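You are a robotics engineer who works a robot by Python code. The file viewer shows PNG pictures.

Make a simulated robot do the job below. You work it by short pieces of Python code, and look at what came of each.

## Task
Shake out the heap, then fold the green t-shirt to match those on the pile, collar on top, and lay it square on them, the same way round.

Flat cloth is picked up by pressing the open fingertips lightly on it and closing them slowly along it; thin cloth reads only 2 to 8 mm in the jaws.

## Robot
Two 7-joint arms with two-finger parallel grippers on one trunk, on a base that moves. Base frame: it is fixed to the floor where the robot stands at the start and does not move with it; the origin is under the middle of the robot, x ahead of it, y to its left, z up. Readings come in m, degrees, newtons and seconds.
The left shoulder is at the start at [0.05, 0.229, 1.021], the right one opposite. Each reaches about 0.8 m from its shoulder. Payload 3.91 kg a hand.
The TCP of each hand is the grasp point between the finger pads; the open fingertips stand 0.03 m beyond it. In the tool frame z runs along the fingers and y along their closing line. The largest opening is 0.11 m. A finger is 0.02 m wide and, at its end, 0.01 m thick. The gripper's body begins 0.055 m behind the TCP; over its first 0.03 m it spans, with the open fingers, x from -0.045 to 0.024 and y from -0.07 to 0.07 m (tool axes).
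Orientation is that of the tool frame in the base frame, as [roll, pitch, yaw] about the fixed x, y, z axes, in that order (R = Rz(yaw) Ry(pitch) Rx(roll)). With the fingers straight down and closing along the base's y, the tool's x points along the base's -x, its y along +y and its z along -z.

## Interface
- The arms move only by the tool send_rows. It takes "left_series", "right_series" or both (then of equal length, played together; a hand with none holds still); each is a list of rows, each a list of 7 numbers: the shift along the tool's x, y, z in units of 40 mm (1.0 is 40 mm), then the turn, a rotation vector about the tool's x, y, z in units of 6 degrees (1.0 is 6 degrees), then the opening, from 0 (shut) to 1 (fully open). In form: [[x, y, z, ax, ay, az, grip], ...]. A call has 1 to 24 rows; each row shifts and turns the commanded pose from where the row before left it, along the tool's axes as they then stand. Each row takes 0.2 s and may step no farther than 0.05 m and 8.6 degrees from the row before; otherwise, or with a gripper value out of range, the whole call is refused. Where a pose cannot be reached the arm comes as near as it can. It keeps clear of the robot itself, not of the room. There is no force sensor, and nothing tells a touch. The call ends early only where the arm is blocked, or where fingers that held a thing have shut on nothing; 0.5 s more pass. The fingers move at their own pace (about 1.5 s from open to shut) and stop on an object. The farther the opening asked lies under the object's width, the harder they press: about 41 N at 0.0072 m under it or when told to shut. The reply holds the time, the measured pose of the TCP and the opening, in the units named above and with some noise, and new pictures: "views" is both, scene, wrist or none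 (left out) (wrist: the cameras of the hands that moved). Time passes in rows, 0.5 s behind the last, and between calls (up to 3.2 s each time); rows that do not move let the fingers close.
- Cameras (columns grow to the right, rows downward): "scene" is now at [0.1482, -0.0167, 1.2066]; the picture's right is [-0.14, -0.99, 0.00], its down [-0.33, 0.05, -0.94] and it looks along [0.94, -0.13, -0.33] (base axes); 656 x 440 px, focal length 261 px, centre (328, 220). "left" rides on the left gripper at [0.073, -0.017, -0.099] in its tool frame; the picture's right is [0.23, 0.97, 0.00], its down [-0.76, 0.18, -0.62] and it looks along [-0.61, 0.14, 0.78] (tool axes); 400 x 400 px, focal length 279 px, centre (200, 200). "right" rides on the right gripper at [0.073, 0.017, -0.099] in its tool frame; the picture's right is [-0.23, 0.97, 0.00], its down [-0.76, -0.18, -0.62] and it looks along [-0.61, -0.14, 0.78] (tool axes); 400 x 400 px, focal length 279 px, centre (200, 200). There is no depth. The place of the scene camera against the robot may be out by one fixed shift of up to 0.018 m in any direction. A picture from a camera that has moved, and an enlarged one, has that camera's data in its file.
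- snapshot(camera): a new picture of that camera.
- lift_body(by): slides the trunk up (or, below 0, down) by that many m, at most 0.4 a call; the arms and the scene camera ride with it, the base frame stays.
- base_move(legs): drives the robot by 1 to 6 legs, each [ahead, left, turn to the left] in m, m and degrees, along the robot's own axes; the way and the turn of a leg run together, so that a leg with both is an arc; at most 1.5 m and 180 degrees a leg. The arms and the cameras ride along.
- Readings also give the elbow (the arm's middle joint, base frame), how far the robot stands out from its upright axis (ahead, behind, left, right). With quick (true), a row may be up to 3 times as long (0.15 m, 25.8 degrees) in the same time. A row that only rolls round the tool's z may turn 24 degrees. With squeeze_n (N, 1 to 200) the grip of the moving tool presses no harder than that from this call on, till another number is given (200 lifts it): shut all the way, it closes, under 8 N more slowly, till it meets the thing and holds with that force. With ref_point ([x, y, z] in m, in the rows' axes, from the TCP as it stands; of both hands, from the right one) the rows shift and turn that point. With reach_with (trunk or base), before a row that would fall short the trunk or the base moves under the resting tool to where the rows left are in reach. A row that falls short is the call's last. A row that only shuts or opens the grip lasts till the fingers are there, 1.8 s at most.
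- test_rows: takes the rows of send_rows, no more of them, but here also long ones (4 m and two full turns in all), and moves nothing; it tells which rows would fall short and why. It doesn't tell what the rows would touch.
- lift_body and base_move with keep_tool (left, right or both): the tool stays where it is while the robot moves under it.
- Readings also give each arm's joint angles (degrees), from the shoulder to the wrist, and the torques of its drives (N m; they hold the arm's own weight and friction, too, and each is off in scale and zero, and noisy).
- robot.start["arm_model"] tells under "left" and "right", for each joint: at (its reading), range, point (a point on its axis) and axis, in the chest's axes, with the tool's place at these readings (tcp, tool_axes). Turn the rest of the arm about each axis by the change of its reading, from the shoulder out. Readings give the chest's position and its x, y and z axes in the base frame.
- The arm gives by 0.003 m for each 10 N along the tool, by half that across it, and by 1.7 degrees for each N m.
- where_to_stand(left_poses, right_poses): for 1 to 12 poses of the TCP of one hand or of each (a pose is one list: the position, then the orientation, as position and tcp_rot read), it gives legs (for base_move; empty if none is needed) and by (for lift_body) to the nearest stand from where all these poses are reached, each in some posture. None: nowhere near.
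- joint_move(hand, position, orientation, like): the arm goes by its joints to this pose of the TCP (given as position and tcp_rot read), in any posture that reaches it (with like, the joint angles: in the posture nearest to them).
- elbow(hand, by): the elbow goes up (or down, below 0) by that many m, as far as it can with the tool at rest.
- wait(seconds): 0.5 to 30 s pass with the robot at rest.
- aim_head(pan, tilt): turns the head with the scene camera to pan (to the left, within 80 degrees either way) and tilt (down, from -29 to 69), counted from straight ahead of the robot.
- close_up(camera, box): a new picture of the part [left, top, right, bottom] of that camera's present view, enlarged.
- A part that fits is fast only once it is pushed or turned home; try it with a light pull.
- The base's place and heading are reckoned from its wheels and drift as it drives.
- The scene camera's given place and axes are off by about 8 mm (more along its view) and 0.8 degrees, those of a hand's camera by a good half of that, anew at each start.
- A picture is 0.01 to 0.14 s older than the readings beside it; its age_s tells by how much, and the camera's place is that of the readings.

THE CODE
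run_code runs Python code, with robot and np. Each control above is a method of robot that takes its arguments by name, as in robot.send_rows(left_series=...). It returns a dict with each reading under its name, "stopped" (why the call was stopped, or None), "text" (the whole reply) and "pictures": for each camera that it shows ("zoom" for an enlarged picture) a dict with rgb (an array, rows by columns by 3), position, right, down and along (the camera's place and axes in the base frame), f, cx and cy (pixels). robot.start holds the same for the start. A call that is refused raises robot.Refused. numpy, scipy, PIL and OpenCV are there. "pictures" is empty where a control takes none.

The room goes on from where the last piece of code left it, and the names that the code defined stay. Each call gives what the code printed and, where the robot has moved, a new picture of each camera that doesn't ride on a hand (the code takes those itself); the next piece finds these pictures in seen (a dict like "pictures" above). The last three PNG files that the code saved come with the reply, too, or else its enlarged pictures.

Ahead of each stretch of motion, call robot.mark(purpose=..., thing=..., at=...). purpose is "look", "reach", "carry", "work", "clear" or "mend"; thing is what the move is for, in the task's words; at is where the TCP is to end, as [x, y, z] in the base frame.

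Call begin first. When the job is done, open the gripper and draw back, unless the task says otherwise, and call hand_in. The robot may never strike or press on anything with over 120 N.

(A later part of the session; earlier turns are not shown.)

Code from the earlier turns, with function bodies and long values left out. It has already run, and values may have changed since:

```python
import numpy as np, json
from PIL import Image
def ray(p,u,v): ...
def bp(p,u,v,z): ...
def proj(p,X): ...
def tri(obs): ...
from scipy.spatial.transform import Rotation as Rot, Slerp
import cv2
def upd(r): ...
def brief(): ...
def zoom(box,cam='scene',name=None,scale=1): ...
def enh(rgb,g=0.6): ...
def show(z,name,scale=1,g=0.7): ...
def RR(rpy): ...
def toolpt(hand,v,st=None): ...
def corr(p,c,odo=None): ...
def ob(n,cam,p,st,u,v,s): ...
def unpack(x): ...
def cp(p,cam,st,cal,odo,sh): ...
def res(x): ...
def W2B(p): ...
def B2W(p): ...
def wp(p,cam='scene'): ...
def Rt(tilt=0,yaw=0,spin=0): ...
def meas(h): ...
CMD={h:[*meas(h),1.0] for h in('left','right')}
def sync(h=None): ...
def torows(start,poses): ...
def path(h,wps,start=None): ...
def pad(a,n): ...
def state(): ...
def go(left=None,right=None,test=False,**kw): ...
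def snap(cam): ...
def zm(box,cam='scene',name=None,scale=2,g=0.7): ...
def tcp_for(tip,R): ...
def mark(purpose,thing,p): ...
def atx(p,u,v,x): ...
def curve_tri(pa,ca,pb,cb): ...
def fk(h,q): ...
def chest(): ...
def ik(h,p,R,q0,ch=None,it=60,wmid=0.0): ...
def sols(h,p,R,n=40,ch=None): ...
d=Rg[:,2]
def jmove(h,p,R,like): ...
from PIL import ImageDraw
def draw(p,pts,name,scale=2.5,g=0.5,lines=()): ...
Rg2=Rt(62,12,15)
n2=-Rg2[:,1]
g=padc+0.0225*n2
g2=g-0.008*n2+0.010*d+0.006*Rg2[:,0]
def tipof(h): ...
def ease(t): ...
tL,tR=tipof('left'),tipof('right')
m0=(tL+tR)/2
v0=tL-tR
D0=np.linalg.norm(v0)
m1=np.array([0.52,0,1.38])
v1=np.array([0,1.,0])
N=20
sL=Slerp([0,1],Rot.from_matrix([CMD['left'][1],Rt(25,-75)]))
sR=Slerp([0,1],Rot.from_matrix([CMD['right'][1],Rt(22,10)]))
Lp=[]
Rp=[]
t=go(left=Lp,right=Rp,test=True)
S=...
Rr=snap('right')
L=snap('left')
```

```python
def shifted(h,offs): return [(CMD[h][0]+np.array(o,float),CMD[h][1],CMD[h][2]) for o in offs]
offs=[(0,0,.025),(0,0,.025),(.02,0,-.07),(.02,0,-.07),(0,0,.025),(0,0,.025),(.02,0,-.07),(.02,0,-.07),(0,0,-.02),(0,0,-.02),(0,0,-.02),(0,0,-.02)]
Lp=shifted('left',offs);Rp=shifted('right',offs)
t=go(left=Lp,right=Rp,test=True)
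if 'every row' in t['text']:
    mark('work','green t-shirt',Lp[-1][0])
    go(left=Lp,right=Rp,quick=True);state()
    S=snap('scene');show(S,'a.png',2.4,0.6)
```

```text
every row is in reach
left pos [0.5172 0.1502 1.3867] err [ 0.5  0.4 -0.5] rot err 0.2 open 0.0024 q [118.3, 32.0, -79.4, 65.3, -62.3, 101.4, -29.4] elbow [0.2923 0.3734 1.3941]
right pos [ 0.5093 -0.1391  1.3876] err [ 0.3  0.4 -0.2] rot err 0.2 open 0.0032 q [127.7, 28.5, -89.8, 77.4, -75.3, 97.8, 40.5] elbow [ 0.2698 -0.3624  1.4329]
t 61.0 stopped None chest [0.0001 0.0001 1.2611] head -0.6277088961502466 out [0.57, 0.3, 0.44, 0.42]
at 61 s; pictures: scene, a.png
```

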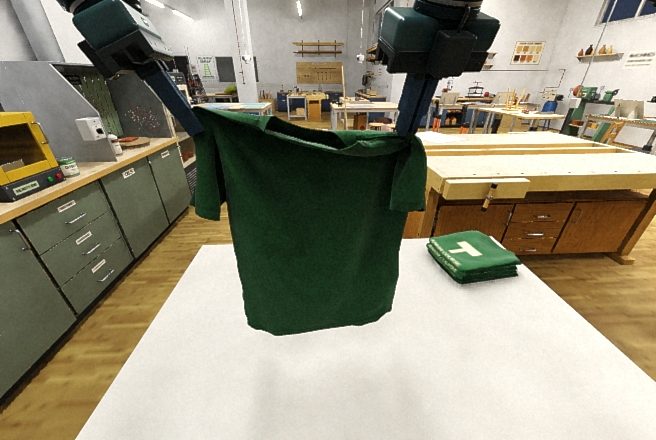

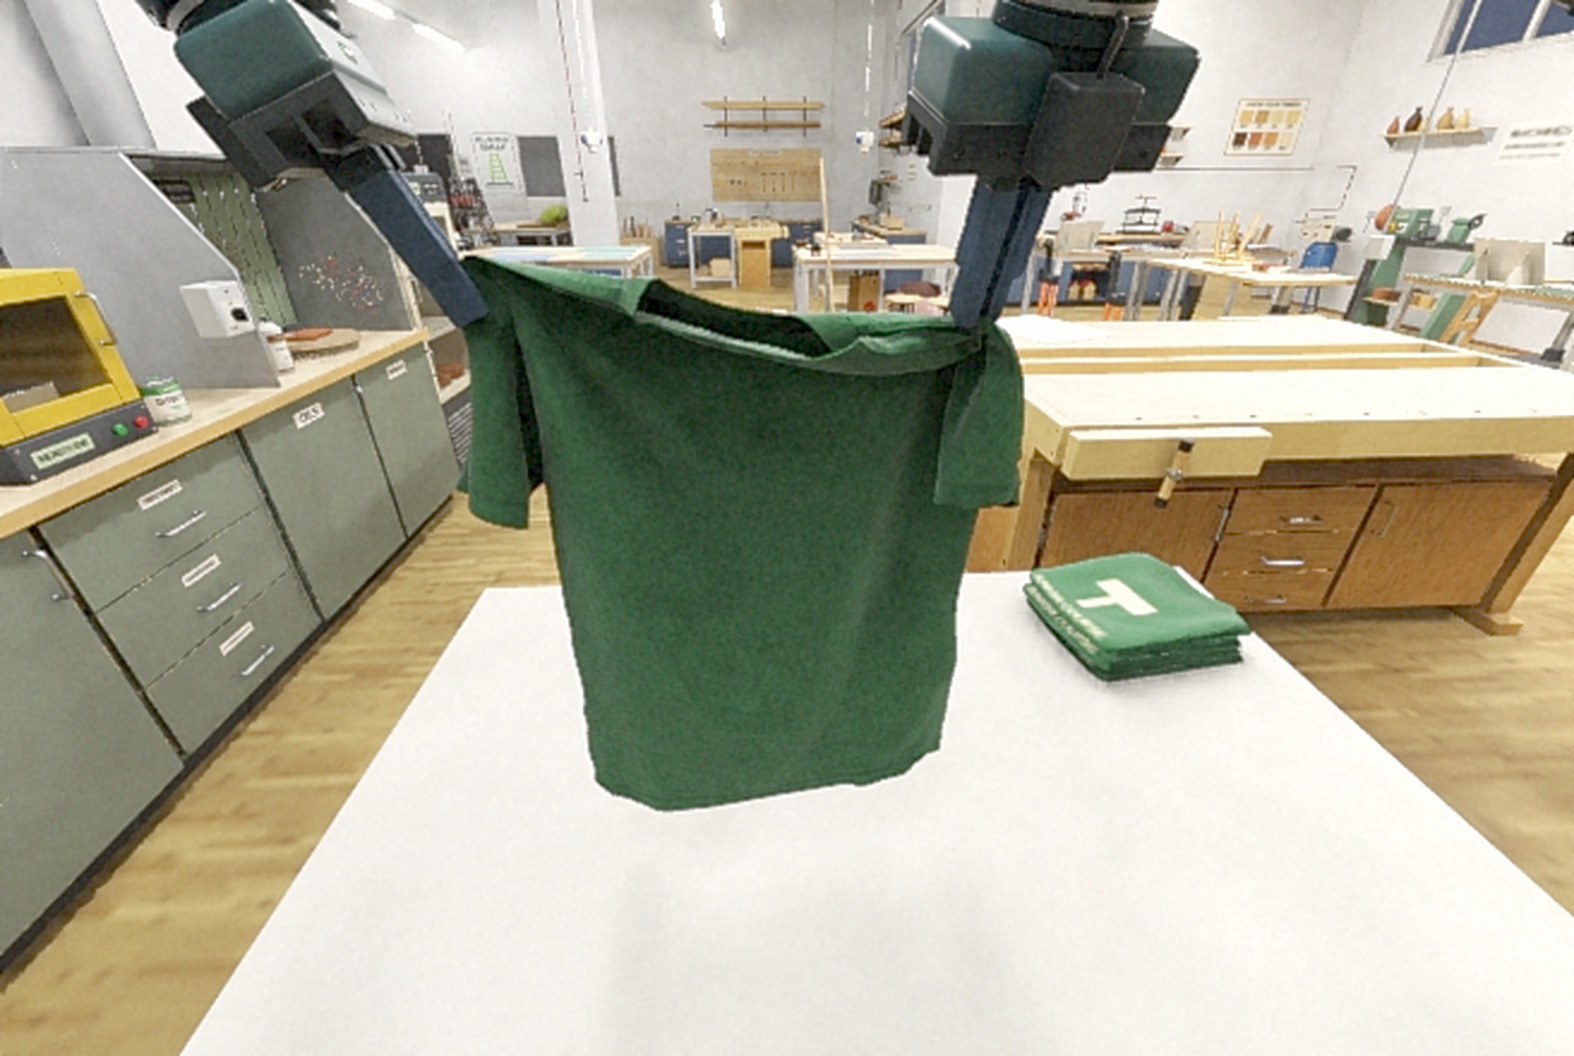

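```python
def Rf(z,xh):
    z=np.array(z,float);z/=np.linalg.norm(z);x=np.array(xh,float);x-=z*(x@z);x/=np.linalg.norm(x);return np.stack([x,np.cross(z,x),z],1)
def tw(n,tip,R,g): return (n,np.array(tip,float)-0.03*R[:,2],R,g)
RL1=Rf([0,-0.42,-0.9],[0,-1,0]);RR1=Rt(3,10)
RL2=Rf([0.2,-0.3,-0.93],[0.1,-1,0]);RR2=Rt(12,8)
Lp=path('left',[tw(7,[0.31,0.14,1.33],RL1,0),tw(5,[0.28,0.142,1.17],RL1,0),tw(12,[0.56,0.144,1.03],RL2,0)])
Rp=path('right',[tw(7,[0.31,-0.14,1.33],RR1,0),tw(5,[0.28,-0.142,1.17],RR1,0),tw(12,[0.56,-0.144,1.03],RR2,0)])
t=go(left=Lp,right=Rp,test=True)
if 'every row' in t['text']:
    mark('work','green t-shirt',Lp[-1][0])
    go(left=Lp,right=Rp);state()
    upd(robot.aim_head(pan=0,tilt=42))
    S=snap('scene');show(S,'a.png',2.4,0.6);print(S['position'])
```

```text
every row is in reach
left pos [0.5539 0.1529 1.0576] err [-0.1 -0.1 -0.4] rot err 0.4 open 0.0024 q [87.5, 41.5, -90.8, 88.1, -88.0, 66.8, -39.9] elbow [0.299  0.4171 1.2481]
right pos [ 0.5541 -0.1454  1.0597] err [ 0.3 -0.5  0.4] rot err 0.3 open 0.0032 q [101.4, 30.0, -109.6, 85.8, -88.0, 68.9, 46.8] elbow [ 0.32   -0.3708  1.3082]
t 68.2 stopped None chest [-0.0006  0.0001  1.2598] head -0.6277088961502466 out [0.63, 0.3, 0.48, 0.44]
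[ 0.1364 -0.005   1.394 ]
at 70 s; pictures: scene, a.png
```

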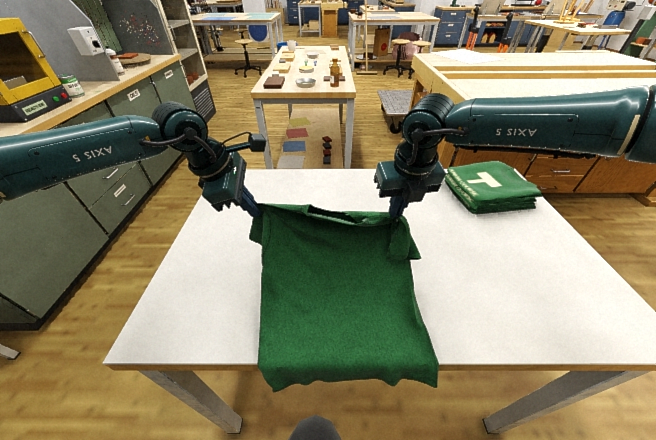

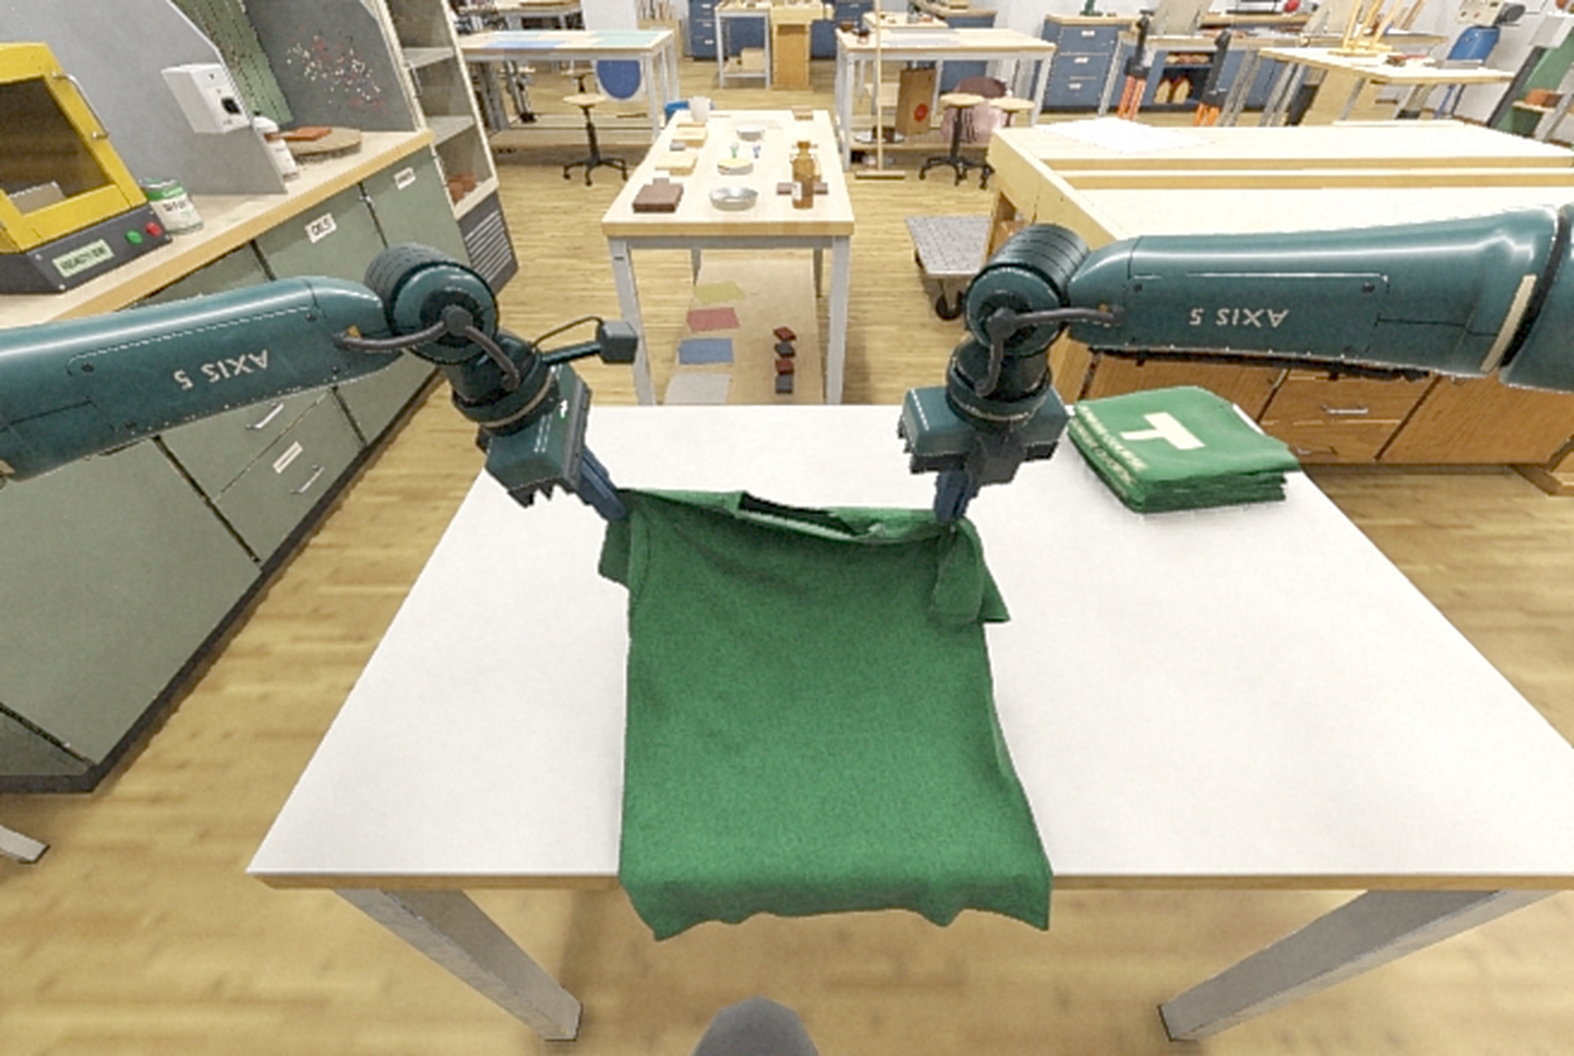

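```python
def bmove(legs,**kw):
    c0,C0=chest();r=upd(robot.base_move(legs=legs,**kw));sync()
    if r['stopped']:print(r['text'])
    return r
print([atx(S,u/2.4,v/2.4,0.314) for u,v in[(660,940),(800,917),(1047,928),(620,878),(1052,878)]])
mark('work','green t-shirt',CMD['left'][0]+[0.06,0,0])
bmove([[0.06,0,0]]);state()
S=snap('scene');show(S,'a.png',2.4,0.6)
Rr=snap('right');L=snap('left')
Image.fromarray(np.hstack([enh(L['rgb'],.6),enh(Rr['rgb'],.6)])).resize((1600,800),Image.LANCZOS).save('c.png')
```

```text
[array([0.314 , 0.1233, 0.6828]), array([ 0.314 , -0.013 ,  0.7544]), array([ 0.314 , -0.2437,  0.7219]), array([0.314 , 0.1309, 0.8527]), array([ 0.314 , -0.2117,  0.8526])]
left pos [0.6134 0.1525 1.0572] err [0. 0. 0.] rot err 0.0 open 0.0024 q [87.5, 41.6, -90.8, 88.3, -88.1, 66.7, -39.8] elbow [0.3574 0.4168 1.2489]
right pos [ 0.6135 -0.1457  1.0591] err [0. 0. 0.] rot err 0.0 open 0.0032 q [101.5, 30.0, -109.6, 85.9, -88.0, 68.9, 46.9] elbow [ 0.3793 -0.3711  1.308 ]
t 70.8 stopped None chest [ 0.0596 -0.0007  1.2596] head -0.6277088961502466 out [0.63, 0.3, 0.48, 0.44]
at 72 s; pictures: scene, a.png, c.png
```

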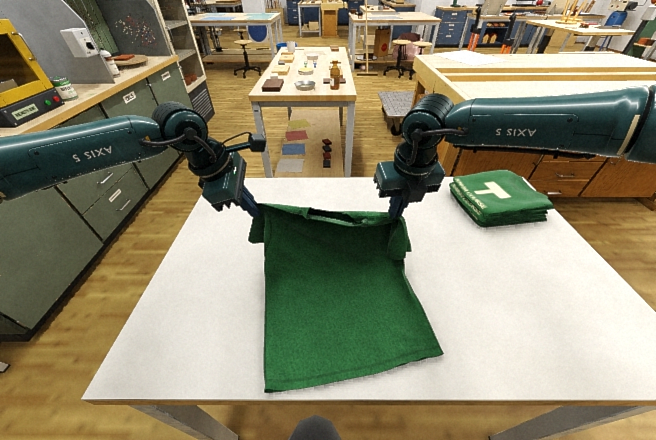

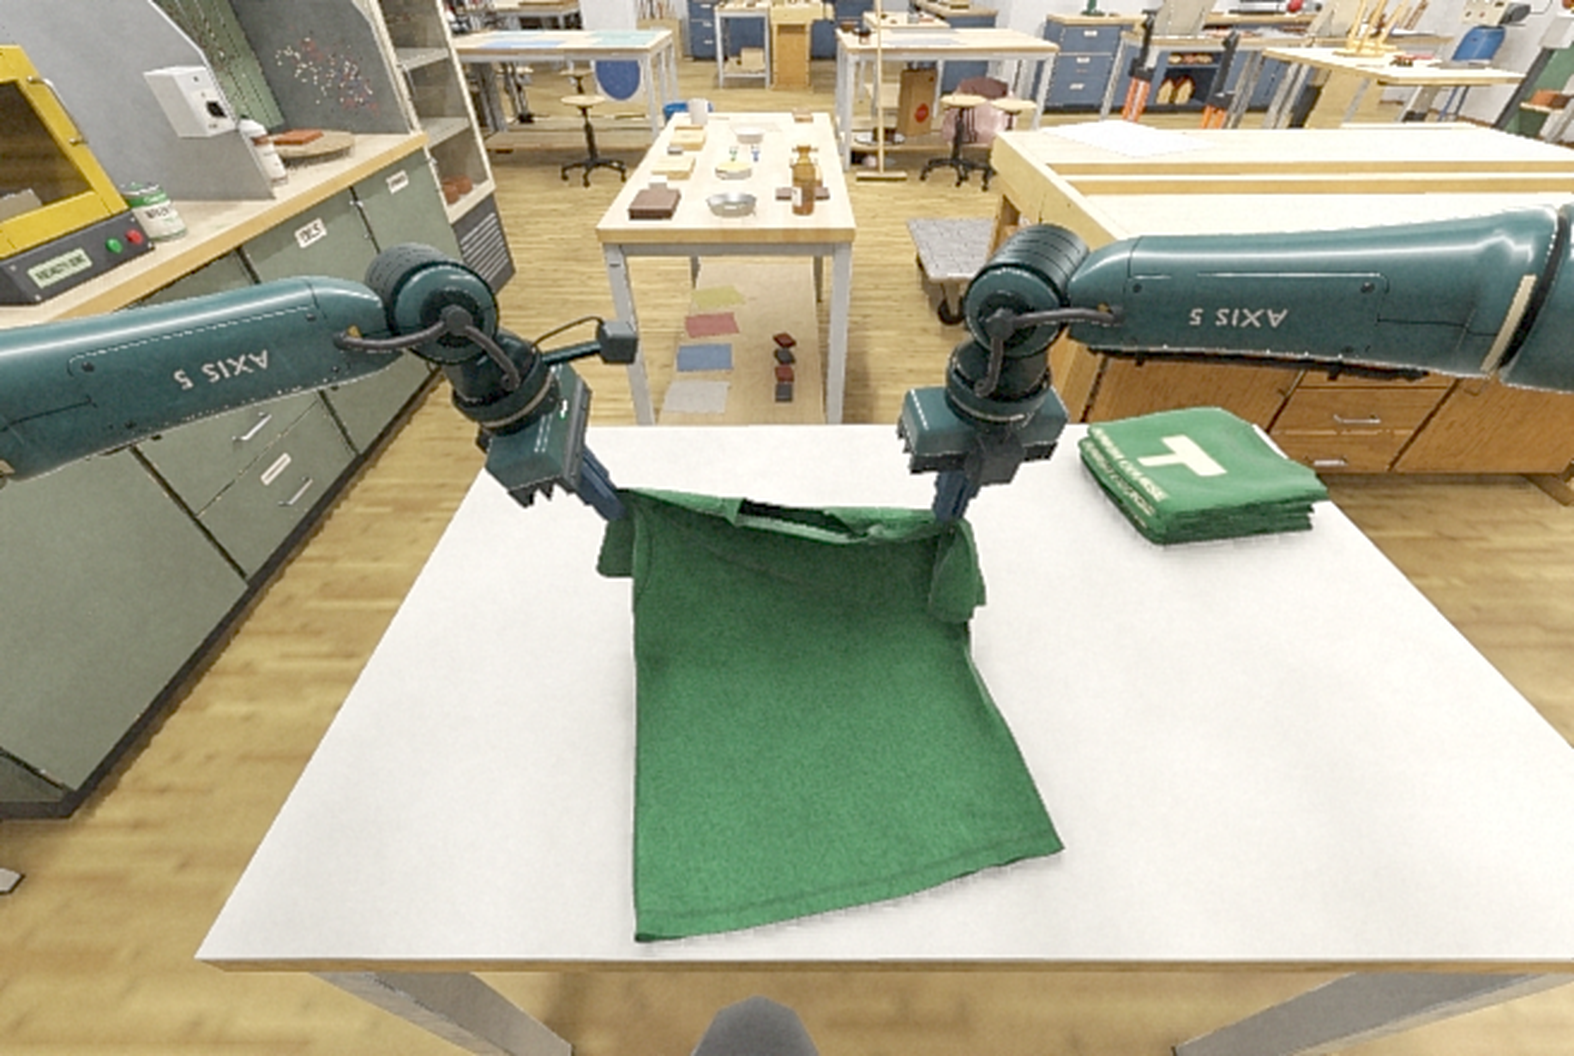

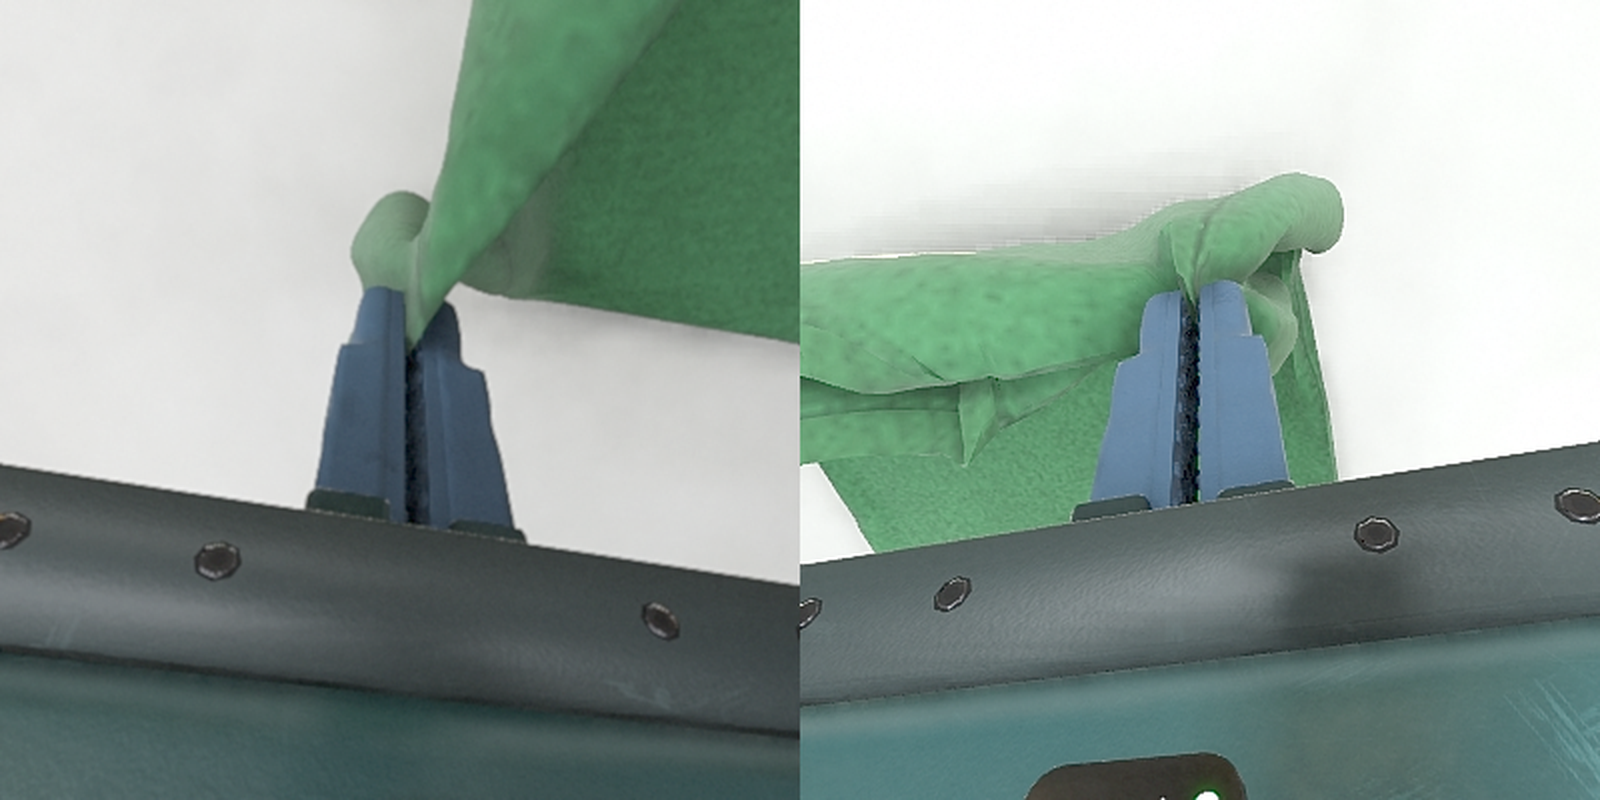

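```python
print([bp(S,u/2.4,v/2.4,0.851) for u,v in[(636,941),(1064,850),(636,680),(985,680)]])
RL3=Rf([0.3,-0.3,-0.9],[0.15,-1,0]);RL4=Rf([0.48,-0.15,-0.86],[0.1,-1,0])
Lp=path('left',[tw(5,[0.665,0.195,0.975],RL3,0),tw(9,[0.757,0.148,0.866],RL4,0)])
Rp=path('right',[tw(5,[0.66,-0.092,0.975],Rt(18,8),0),tw(9,[0.748,-0.140,0.866],Rt(30,8),0)])
t=go(left=Lp,right=Rp,test=True)
if 'every row' in t['text']:
    mark('work','green t-shirt',Lp[-1][0])
    go(left=Lp,right=Rp);state()
    S=snap('scene');ZA=zm([215,180,485,400],'scene','a.png',2.4,0.6)
    Rr=snap('right');L=snap('left')
    Image.fromarray(np.hstack([enh(L['rgb'],.6),enh(Rr['rgb'],.6)])).resize((1600,800),Image.LANCZOS).save('c.png')
```

```text
[array([0.3303, 0.1102, 0.851 ]), array([ 0.3946, -0.2293,  0.851 ]), array([0.5578, 0.1509, 0.851 ]), array([ 0.5573, -0.202 ,  0.851 ])]
every row is in reach
left pos [0.7419 0.1531 0.8925] err [-0.7  0.6  0.6] rot err 0.1 open 0.0024 q [71.3, 18.0, -95.1, 45.1, -104.5, 40.4, -52.5] elbow [0.3964 0.3019 1.1608]
right pos [ 0.7331 -0.1419  0.895 ] err [-0.   0.2  3. ] rot err 0.2 open 0.0032 q [77.8, 14.0, -111.5, 47.8, -102.7, 38.3, 39.0] elbow [ 0.4032 -0.2901  1.1881]
t 75.8 stopped None chest [ 0.0585 -0.0002  1.2597] head -0.6277088961502466 out [0.71, 0.3, 0.37, 0.36]
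at 76 s; pictures: scene, a.png, c.png
```

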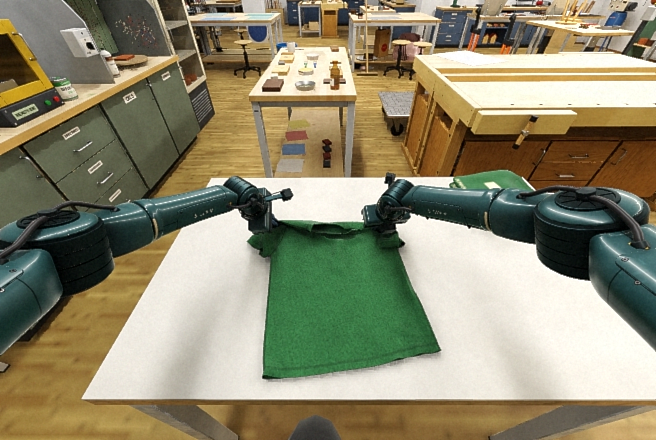

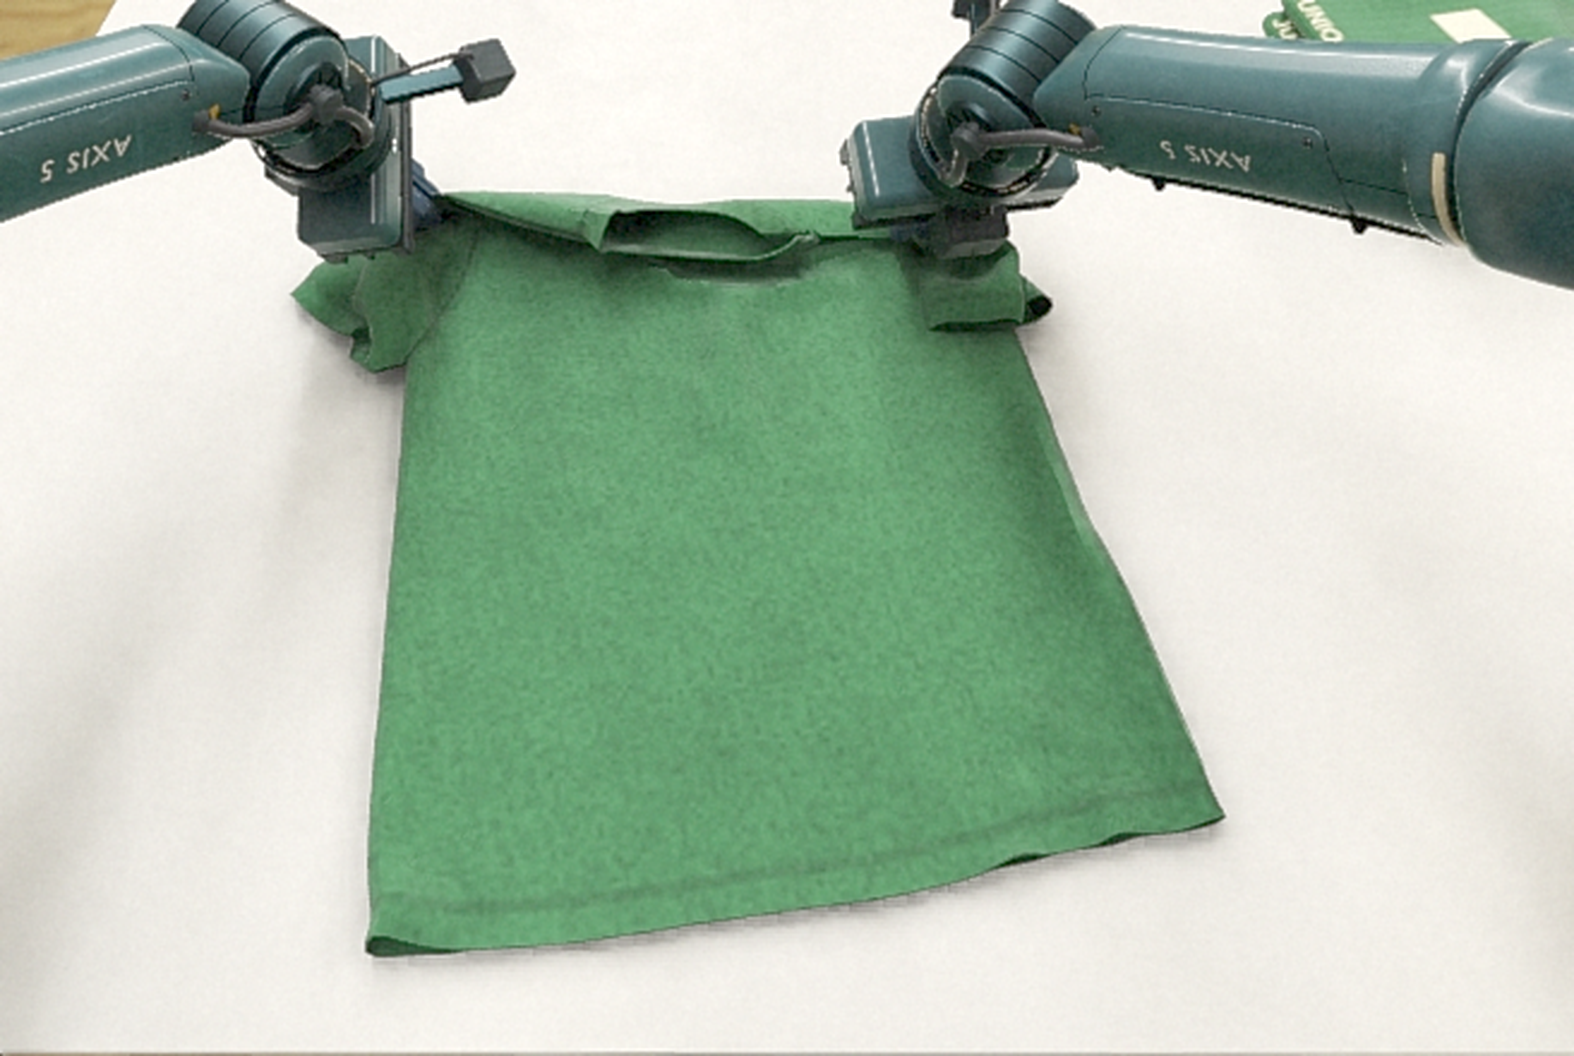

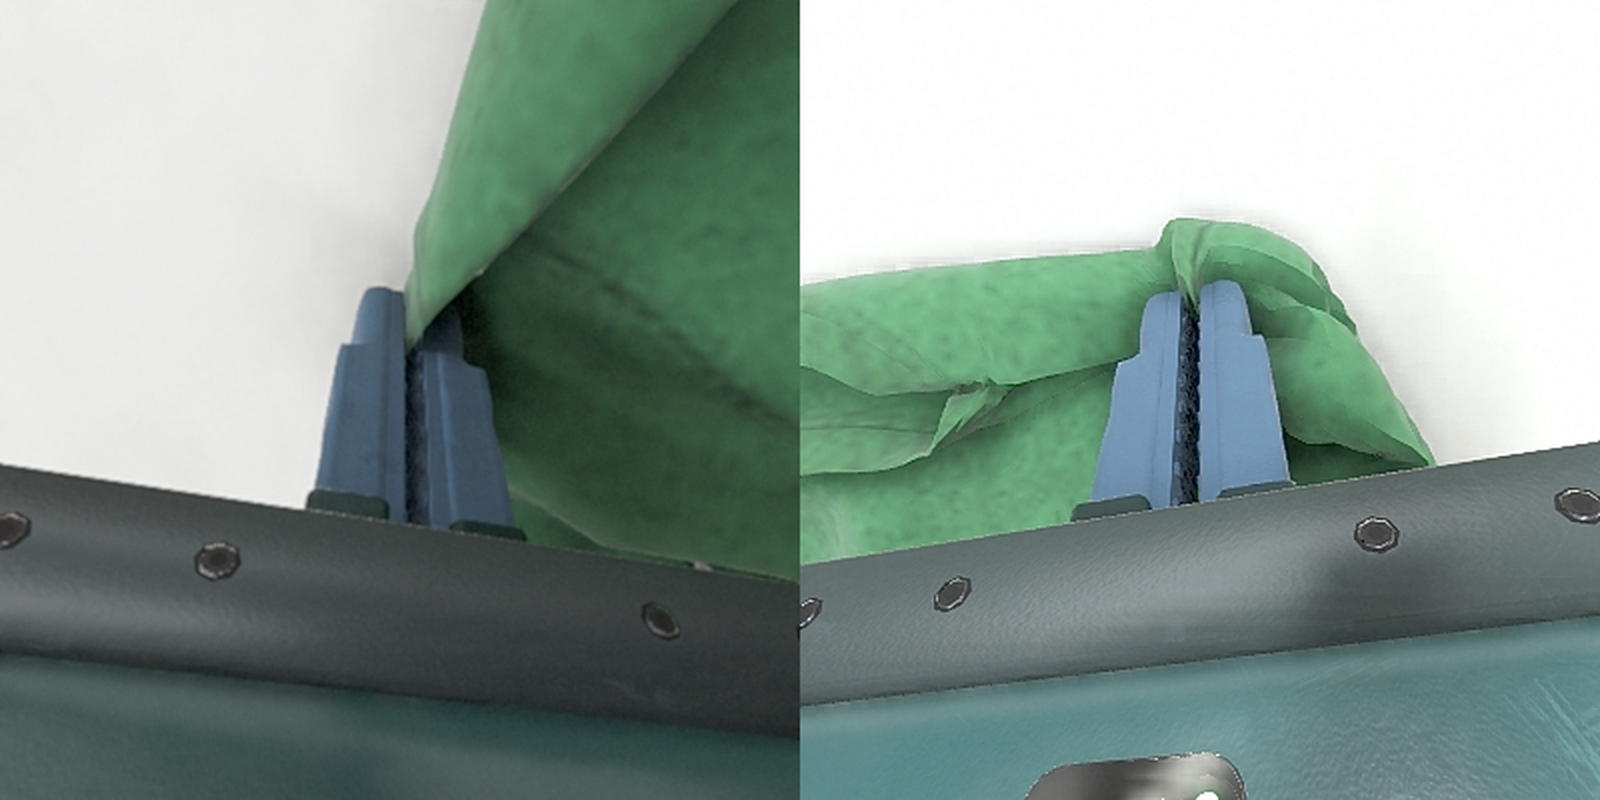

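```python
Lp=path('left',[tw(3,[0.759,0.149,0.873],RL4,0.25),tw(3,[0.788,0.152,0.873],RL4,0.25),tw(3,[0.785,0.18,0.93],Rf([0.6,-0.1,-0.8],[0.2,-1,0]),0.3),tw(8,[0.70,0.27,1.0],Rt(30,-10),0.45)])
Rp=path('right',[tw(3,[0.748,-0.140,0.872],Rt(30,8),0.25),tw(3,[0.75,-0.14,0.90],Rt(30,8),0.3),tw(3,[0.745,-0.16,0.94],Rt(30,8),0.3),tw(8,[0.70,-0.23,1.0],Rt(30,10),0.45)])
t=go(left=Lp,right=Rp,test=True)
if 'every row' in t['text']:
    mark('clear','green t-shirt',Lp[-1][0])
    go(left=Lp,right=Rp);state()
    S=snap('scene');ZA=zm([230,195,440,285],'scene','a.png',2.4,0.6)
    Rr=snap('right');L=snap('left')
    Image.fromarray(np.hstack([enh(L['rgb'],.7),enh(Rr['rgb'],.8)])).resize((1600,800),Image.LANCZOS).save('c.png')
```

```text
every row is in reach
left pos [0.6851 0.2724 1.0266] err [-0.1 -0.2  0.6] rot err 0.1 open 0.0492 q [80.3, 47.6, -87.6, 81.3, -110.0, 57.2, 29.2] elbow [0.3338 0.4413 1.2231]
right pos [ 0.6848 -0.2326  1.0263] err [-0.4 -0.   0.3] rot err 0.2 open 0.05 q [96.1, 39.3, -112.7, 81.2, -101.5, 47.1, 39.3] elbow [ 0.3554 -0.415   1.2792]
t 80.1 stopped None chest [ 0.059  -0.0006  1.26  ] head -0.6277088961502466 out [0.66, 0.3, 0.51, 0.48]
at 80 s; pictures: scene, a.png, c.png
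```

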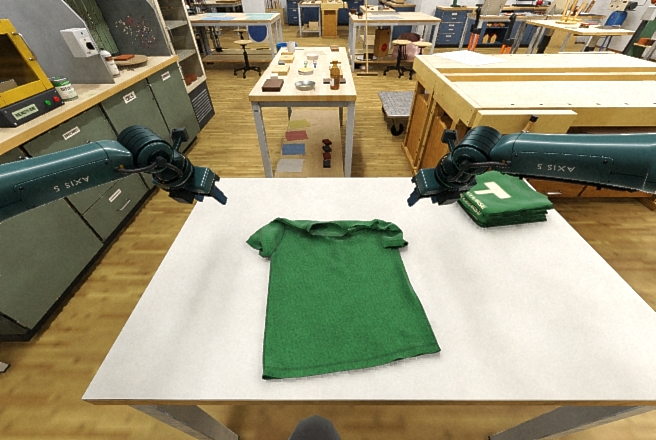

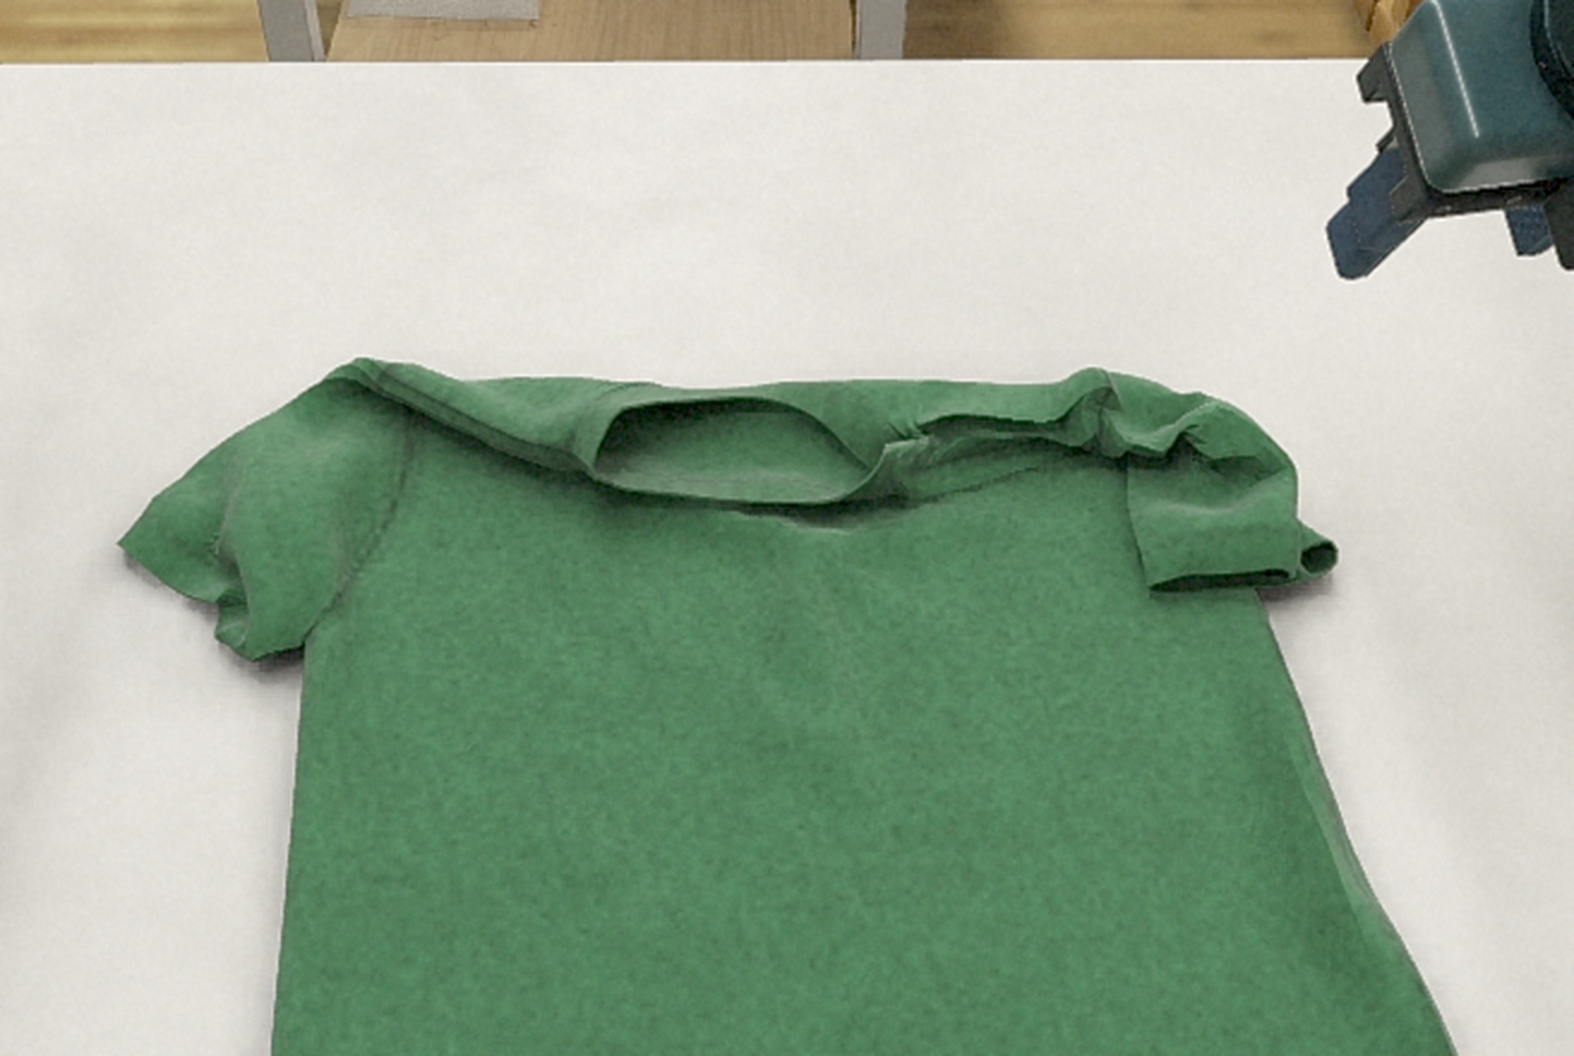

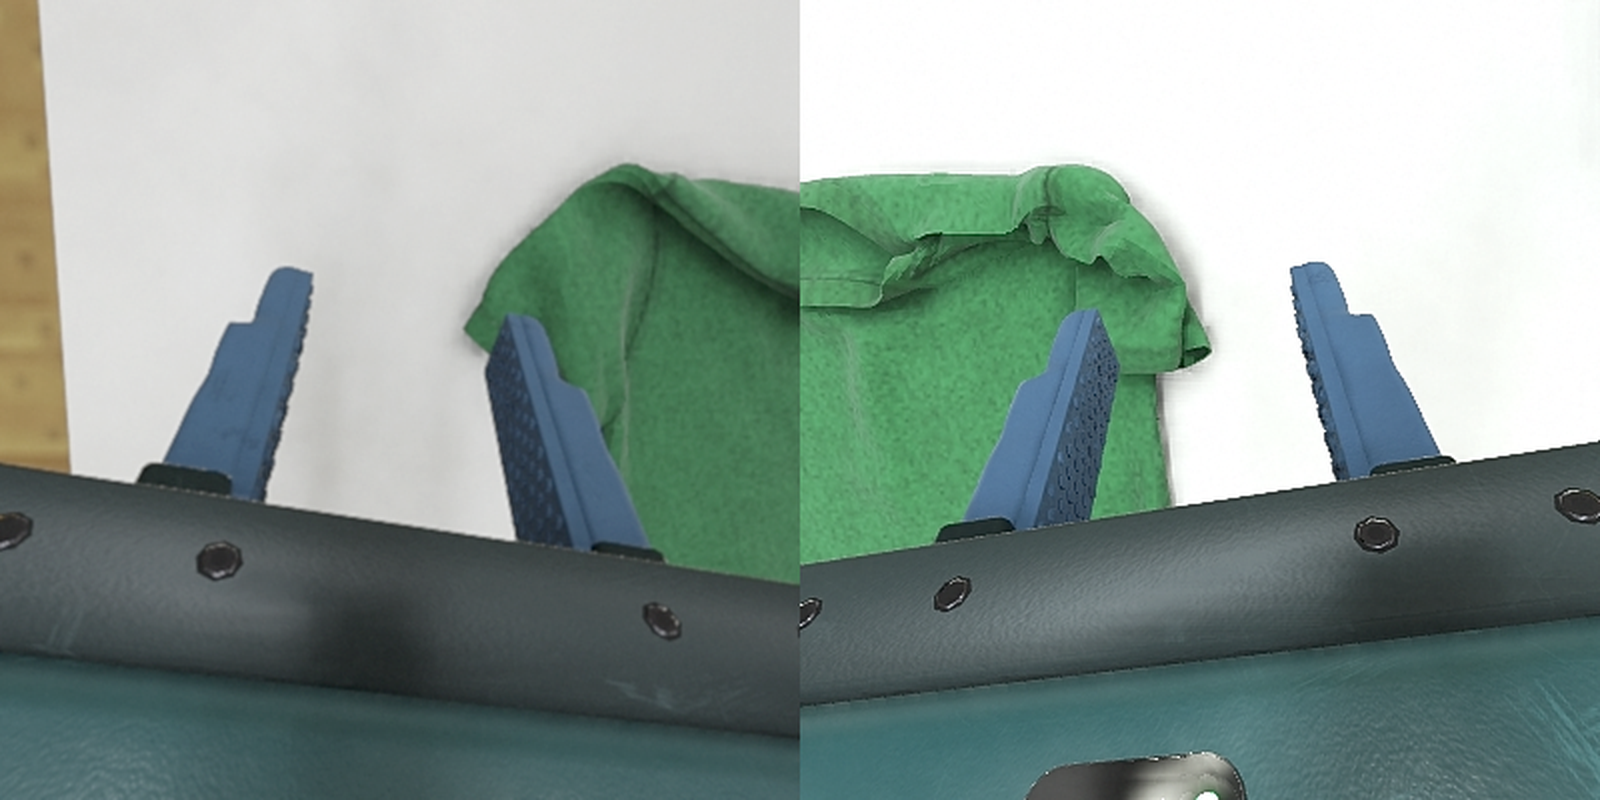

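```python
def topview(p,x0,x1,y0,y1,z=0.854,res=1600,name='t.png',g=0.7,step=0.05,pts=(),lines=()):
    Hh=int((x1-x0)*res);Ww=int((y1-y0)*res)
    xs=x1-(np.arange(Hh)+.5)/res;ys=y1-(np.arange(Ww)+.5)/res
    G=np.stack(list(np.meshgrid(xs,ys,indexing='ij'))+[np.full((Hh,Ww),z)],-1)
    uv=(proj(p,G)-0.5).astype(np.float32)
    im=cv2.remap(enh(p['rgb'],g),uv[...,0],uv[...,1],cv2.INTER_CUBIC);im=Image.fromarray(im);D=ImageDraw.Draw(im,'RGBA')
    f=lambda X:((y1-X[1])*res,(x1-X[0])*res)
    for a in np.arange(np.ceil(x0/step)*step,x1,step):D.line([f((a,y0)),f((a,y1))],fill=(0,0,255,60));D.text((2,f((a,0))[1]),'%.2f'%a,fill=(255,0,0,255),font_size=16)
    for a in np.arange(np.ceil(y0/step)*step,y1,step):D.line([f((x0,a)),f((x1,a))],fill=(0,0,255,60));D.text((f((0,a))[0]+2,2),'%.2f'%a,fill=(255,0,0,255),font_size=16)
    for X in pts:u,v=f(X);D.ellipse([u-5,v-5,u+5,v+5],outline='red',width=2)
    for ln in lines:D.line([f(X) for X in ln],fill=(255,255,0,255),width=2)
    im.save(name)
ZT=zm([220,205,490,395],'scene')
topview(ZT,0.3,0.85,-0.35,0.35,res=2000,name='a.png')
ZRs=zm([0,60,220,200],'right','b.png',3,0.8)
ZSs=zm([330,205,415,262],'scene','c.png',2,0.6)
```

```text
at 80 s; pictures: a.png, b.png, c.png
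```

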